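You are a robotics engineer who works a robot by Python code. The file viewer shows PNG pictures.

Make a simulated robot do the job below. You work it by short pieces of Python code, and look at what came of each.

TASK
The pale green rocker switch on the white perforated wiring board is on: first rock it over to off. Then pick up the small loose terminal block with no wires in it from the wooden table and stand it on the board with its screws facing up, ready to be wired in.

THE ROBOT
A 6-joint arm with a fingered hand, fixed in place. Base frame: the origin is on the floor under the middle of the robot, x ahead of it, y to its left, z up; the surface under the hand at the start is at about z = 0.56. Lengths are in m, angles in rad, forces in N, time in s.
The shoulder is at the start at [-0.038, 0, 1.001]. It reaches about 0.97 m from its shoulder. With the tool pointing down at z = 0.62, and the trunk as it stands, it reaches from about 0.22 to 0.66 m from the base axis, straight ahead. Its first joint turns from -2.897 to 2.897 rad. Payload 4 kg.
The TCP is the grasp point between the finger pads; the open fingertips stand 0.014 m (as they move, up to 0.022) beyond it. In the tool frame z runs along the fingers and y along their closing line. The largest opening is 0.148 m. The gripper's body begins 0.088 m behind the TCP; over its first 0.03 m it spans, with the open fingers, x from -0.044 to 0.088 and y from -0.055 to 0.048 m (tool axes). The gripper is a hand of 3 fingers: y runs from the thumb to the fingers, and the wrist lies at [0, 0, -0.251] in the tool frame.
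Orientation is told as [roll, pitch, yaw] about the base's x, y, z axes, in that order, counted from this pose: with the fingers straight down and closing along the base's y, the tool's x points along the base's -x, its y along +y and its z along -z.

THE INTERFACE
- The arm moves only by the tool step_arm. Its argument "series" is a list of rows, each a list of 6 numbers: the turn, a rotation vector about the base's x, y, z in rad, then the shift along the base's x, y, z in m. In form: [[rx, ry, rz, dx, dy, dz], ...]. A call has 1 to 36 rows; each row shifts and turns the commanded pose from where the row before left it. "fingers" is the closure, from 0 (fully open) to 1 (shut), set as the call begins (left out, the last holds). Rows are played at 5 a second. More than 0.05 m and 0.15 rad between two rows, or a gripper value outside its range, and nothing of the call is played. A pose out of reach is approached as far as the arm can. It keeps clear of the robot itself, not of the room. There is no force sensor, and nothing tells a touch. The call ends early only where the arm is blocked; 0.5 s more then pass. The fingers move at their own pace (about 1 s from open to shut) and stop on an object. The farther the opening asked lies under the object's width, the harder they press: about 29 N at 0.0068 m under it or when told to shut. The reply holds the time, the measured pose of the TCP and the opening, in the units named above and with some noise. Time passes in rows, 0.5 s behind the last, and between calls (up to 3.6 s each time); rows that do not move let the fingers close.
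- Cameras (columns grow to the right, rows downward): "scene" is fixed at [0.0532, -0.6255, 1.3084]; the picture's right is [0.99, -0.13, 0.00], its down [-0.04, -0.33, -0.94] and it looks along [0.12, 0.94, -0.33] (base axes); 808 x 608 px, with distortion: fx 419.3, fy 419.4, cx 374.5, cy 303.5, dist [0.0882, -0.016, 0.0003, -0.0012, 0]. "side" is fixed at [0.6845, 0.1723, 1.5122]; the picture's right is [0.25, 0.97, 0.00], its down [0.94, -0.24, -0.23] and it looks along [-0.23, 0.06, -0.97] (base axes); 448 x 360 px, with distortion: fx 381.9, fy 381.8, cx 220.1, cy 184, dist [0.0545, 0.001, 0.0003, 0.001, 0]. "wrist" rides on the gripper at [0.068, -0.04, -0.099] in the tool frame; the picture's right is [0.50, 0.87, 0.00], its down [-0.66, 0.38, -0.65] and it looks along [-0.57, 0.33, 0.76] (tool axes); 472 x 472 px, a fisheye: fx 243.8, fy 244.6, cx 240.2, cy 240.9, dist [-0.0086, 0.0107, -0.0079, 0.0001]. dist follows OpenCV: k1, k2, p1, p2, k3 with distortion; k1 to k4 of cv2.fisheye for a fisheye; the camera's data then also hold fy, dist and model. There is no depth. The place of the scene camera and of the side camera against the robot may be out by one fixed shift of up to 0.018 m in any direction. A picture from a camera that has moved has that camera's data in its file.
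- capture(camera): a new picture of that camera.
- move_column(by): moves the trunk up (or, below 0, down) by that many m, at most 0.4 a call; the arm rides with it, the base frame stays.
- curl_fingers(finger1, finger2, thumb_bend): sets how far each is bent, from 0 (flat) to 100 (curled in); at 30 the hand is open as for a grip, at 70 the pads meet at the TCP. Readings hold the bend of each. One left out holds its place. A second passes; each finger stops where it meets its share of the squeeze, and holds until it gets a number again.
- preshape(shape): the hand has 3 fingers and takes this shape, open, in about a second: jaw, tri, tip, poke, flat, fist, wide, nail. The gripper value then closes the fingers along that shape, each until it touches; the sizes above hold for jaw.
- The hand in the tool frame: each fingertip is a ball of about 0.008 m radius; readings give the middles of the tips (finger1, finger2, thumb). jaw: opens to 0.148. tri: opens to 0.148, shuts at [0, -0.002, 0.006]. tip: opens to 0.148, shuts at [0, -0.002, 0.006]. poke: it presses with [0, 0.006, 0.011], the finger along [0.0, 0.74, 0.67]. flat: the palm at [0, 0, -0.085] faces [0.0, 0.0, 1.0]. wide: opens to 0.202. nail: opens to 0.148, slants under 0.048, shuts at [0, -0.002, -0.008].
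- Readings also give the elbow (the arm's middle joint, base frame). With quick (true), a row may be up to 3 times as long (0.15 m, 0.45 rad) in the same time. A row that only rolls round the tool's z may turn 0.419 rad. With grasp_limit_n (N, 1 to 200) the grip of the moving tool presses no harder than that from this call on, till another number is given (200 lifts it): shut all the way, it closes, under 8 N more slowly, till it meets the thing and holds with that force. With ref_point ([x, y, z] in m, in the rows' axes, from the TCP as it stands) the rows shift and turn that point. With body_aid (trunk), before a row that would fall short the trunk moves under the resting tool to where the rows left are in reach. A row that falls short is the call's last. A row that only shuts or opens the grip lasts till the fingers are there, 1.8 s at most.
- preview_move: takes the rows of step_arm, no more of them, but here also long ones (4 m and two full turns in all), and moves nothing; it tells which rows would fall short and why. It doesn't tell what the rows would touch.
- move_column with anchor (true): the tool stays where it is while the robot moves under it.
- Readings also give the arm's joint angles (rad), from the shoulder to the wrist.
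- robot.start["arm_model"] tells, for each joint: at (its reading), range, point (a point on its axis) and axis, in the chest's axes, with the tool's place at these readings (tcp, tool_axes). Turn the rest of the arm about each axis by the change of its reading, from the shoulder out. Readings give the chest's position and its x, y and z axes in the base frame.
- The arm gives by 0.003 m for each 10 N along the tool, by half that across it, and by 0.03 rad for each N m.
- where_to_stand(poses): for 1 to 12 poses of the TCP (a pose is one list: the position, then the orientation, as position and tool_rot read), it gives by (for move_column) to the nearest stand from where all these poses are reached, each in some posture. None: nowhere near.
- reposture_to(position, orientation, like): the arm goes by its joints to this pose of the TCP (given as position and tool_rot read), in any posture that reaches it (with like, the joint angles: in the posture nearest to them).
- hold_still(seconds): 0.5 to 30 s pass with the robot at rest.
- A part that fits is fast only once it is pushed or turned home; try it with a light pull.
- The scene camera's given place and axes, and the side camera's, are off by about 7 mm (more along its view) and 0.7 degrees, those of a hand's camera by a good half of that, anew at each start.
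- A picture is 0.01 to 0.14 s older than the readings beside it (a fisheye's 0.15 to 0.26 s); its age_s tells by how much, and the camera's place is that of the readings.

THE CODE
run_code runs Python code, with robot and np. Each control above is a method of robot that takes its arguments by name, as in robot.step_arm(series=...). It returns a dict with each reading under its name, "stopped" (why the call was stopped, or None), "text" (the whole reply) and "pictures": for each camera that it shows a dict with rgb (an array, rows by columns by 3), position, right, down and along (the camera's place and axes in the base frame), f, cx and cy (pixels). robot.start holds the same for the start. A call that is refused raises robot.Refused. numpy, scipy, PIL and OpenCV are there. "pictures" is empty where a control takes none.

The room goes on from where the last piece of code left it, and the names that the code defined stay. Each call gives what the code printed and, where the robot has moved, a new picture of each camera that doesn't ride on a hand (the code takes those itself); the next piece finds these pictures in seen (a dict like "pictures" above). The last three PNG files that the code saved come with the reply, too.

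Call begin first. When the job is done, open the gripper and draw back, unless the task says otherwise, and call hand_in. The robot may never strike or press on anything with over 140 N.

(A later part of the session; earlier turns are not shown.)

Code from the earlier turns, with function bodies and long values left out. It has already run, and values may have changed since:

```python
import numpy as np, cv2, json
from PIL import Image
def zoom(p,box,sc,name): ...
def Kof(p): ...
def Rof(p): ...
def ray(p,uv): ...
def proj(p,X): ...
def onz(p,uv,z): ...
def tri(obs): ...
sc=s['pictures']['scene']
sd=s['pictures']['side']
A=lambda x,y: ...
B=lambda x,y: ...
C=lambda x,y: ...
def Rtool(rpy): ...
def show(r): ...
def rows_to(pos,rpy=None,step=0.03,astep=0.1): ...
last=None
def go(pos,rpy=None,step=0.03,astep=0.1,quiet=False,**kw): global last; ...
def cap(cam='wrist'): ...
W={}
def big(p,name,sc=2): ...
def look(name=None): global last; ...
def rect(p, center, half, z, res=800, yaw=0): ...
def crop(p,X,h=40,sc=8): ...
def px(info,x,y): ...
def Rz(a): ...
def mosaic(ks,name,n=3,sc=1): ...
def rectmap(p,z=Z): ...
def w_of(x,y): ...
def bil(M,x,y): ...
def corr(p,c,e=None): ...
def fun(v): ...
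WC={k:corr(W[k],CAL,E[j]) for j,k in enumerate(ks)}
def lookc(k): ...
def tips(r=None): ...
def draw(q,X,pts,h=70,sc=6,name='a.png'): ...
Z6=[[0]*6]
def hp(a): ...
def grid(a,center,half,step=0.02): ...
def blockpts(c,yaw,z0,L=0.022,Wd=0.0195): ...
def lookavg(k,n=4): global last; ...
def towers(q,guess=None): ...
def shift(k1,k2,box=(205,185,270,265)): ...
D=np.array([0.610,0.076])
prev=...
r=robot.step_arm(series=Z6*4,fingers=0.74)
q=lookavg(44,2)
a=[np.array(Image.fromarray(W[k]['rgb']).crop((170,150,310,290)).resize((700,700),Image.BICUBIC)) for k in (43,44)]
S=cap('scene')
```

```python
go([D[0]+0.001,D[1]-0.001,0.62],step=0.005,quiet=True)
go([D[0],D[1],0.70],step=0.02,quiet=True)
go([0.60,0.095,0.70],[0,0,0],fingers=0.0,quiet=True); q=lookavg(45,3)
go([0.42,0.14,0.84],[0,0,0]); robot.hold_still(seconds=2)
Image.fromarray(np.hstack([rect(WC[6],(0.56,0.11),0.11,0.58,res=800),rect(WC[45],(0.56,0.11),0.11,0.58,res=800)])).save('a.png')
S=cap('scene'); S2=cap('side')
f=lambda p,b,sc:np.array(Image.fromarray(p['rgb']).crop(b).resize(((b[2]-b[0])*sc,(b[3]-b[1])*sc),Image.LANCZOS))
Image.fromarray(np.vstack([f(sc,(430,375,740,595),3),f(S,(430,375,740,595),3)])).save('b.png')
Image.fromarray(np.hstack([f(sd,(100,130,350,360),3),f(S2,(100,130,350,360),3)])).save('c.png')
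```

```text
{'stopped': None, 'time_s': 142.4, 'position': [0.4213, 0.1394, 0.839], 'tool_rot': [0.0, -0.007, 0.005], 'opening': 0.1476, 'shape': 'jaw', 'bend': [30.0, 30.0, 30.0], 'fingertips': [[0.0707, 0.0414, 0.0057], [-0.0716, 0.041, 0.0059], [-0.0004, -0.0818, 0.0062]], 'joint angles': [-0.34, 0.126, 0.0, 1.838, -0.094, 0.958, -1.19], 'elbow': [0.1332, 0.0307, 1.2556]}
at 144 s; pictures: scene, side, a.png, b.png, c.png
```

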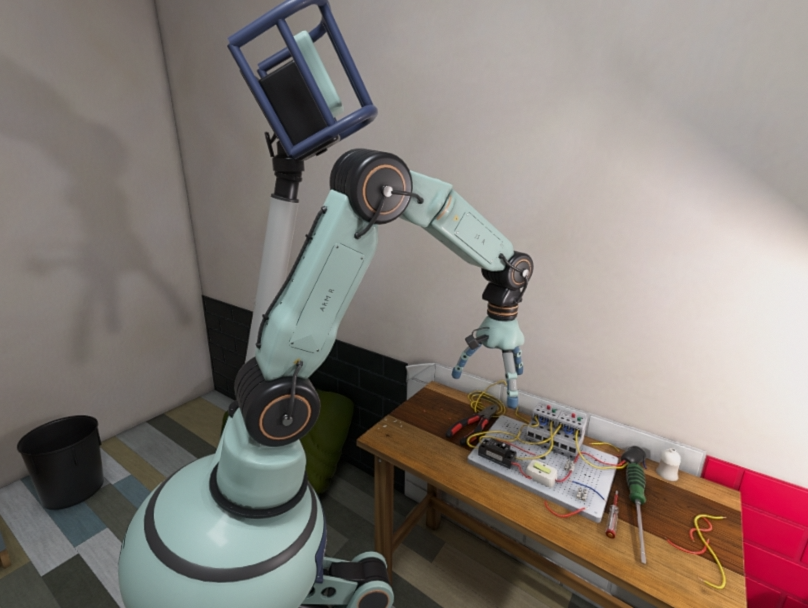

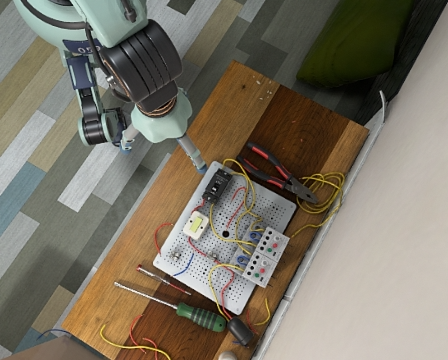

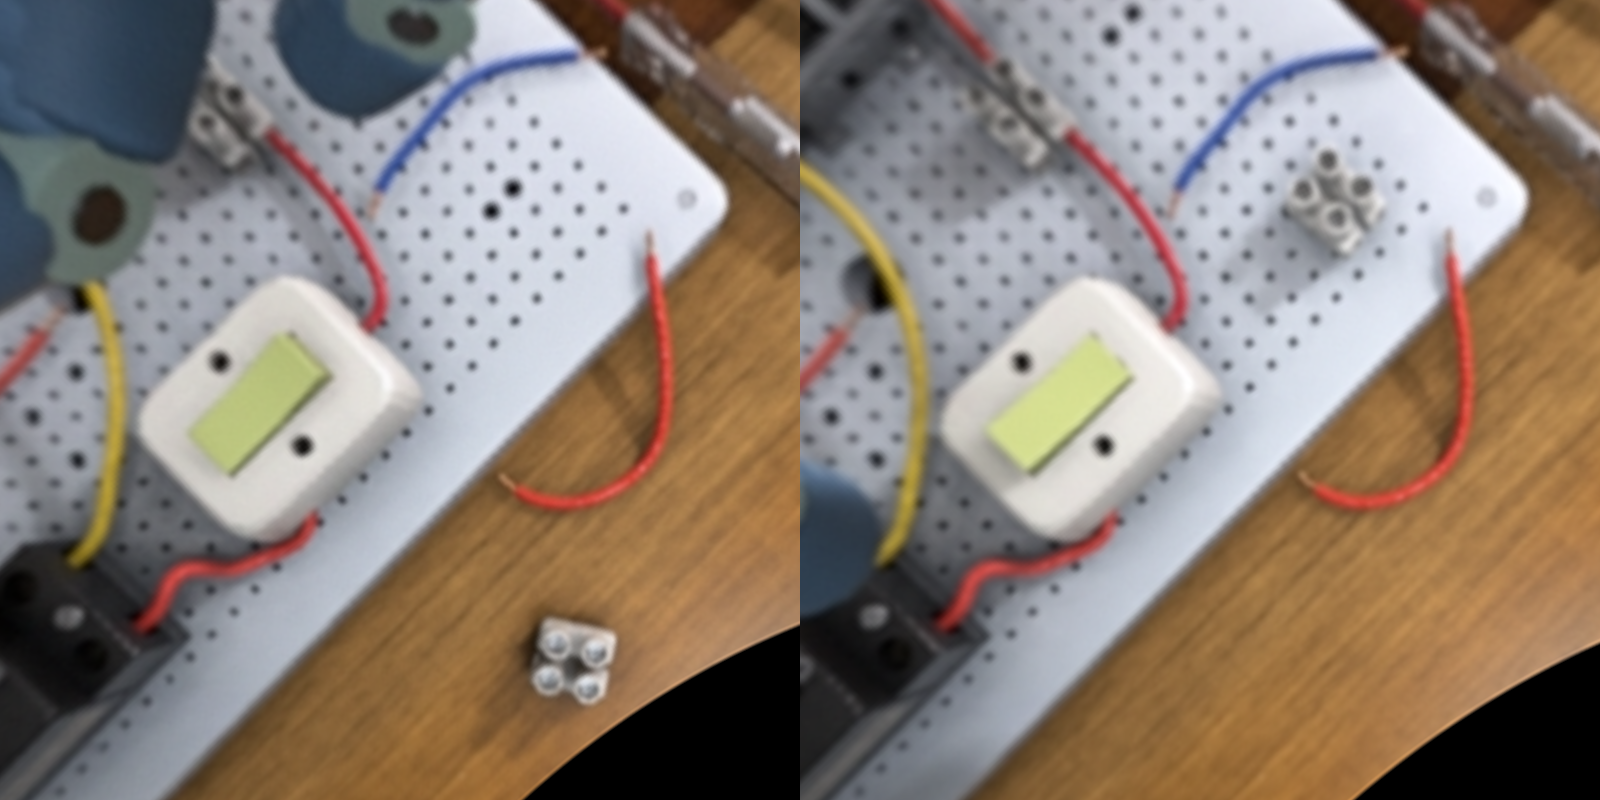

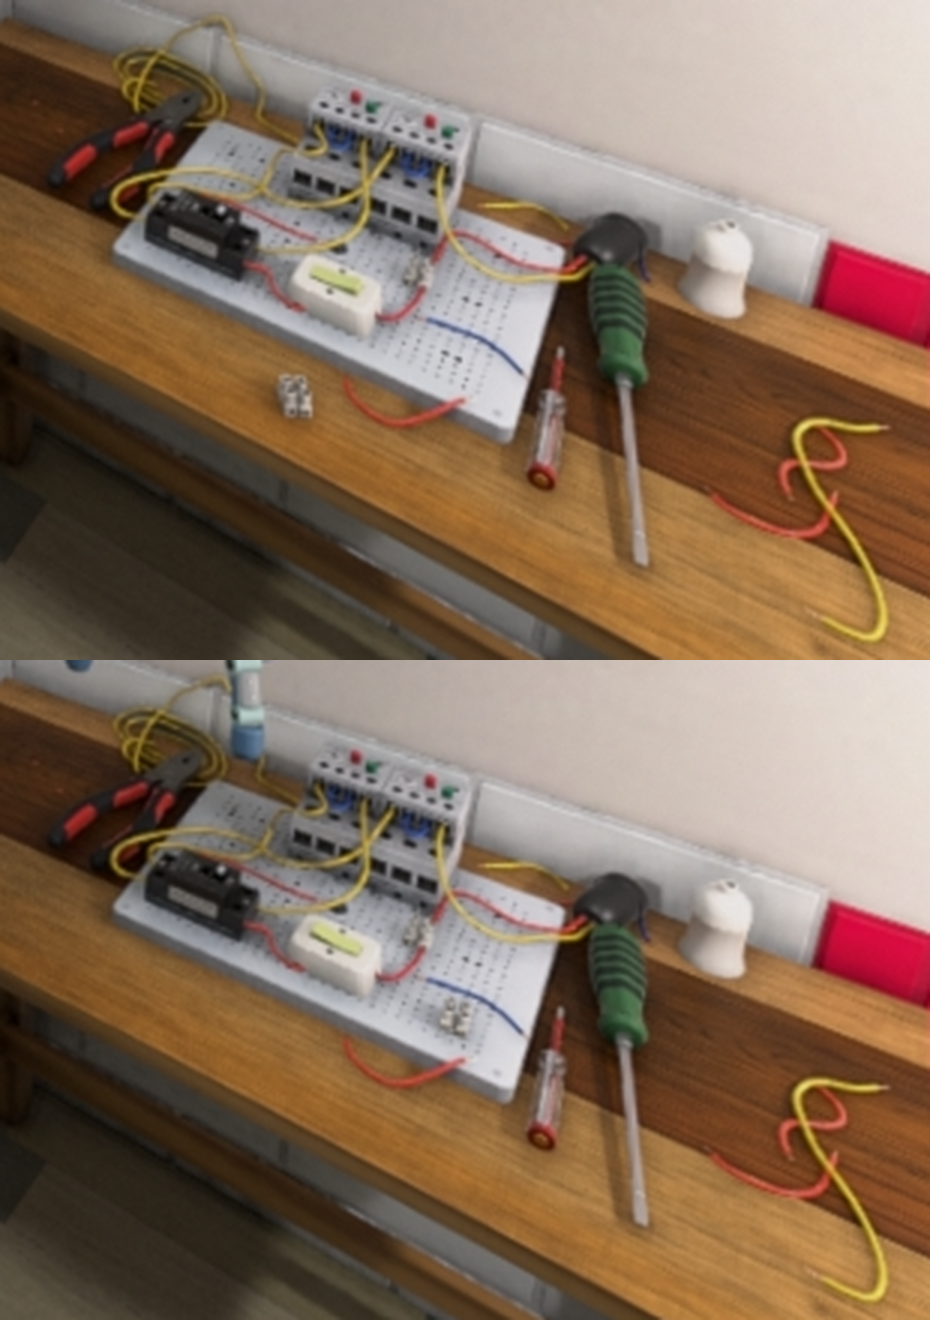

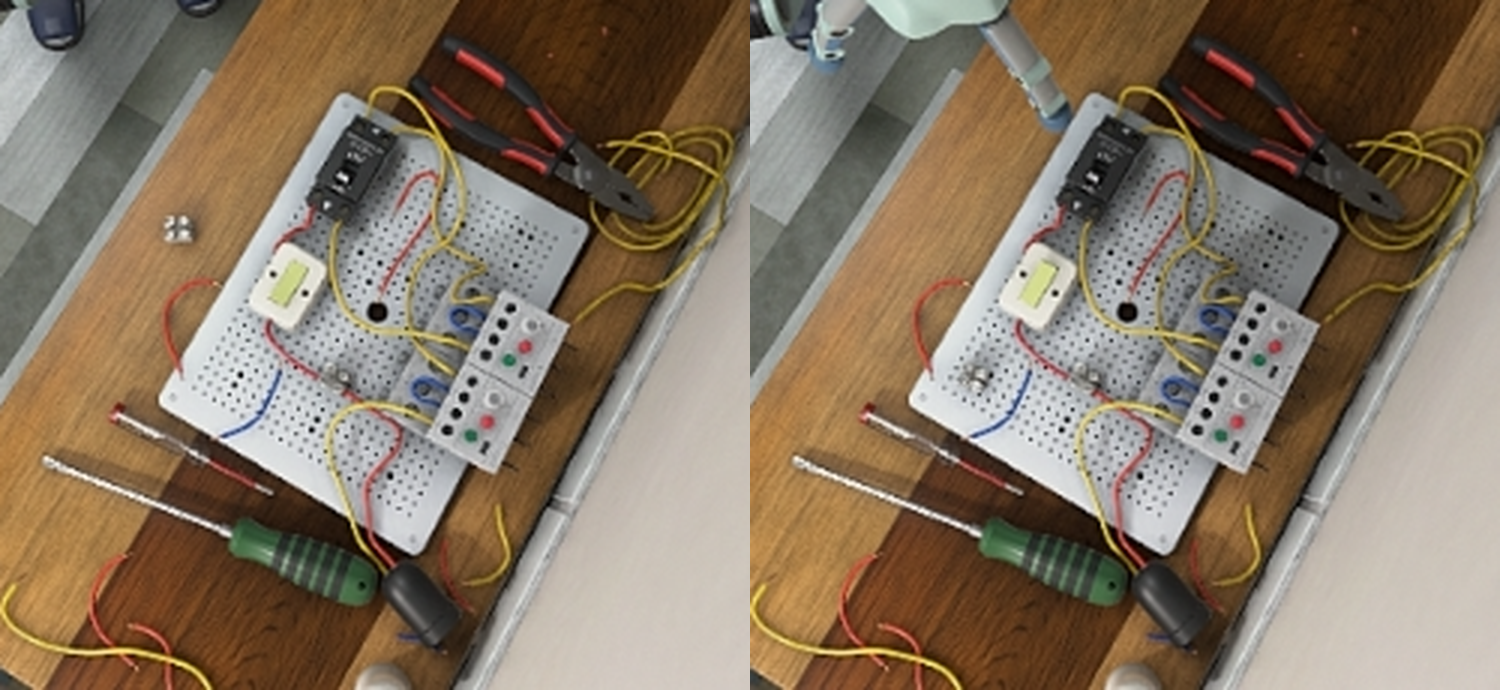

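Request:
hand_in()

```text
Handed in.
```

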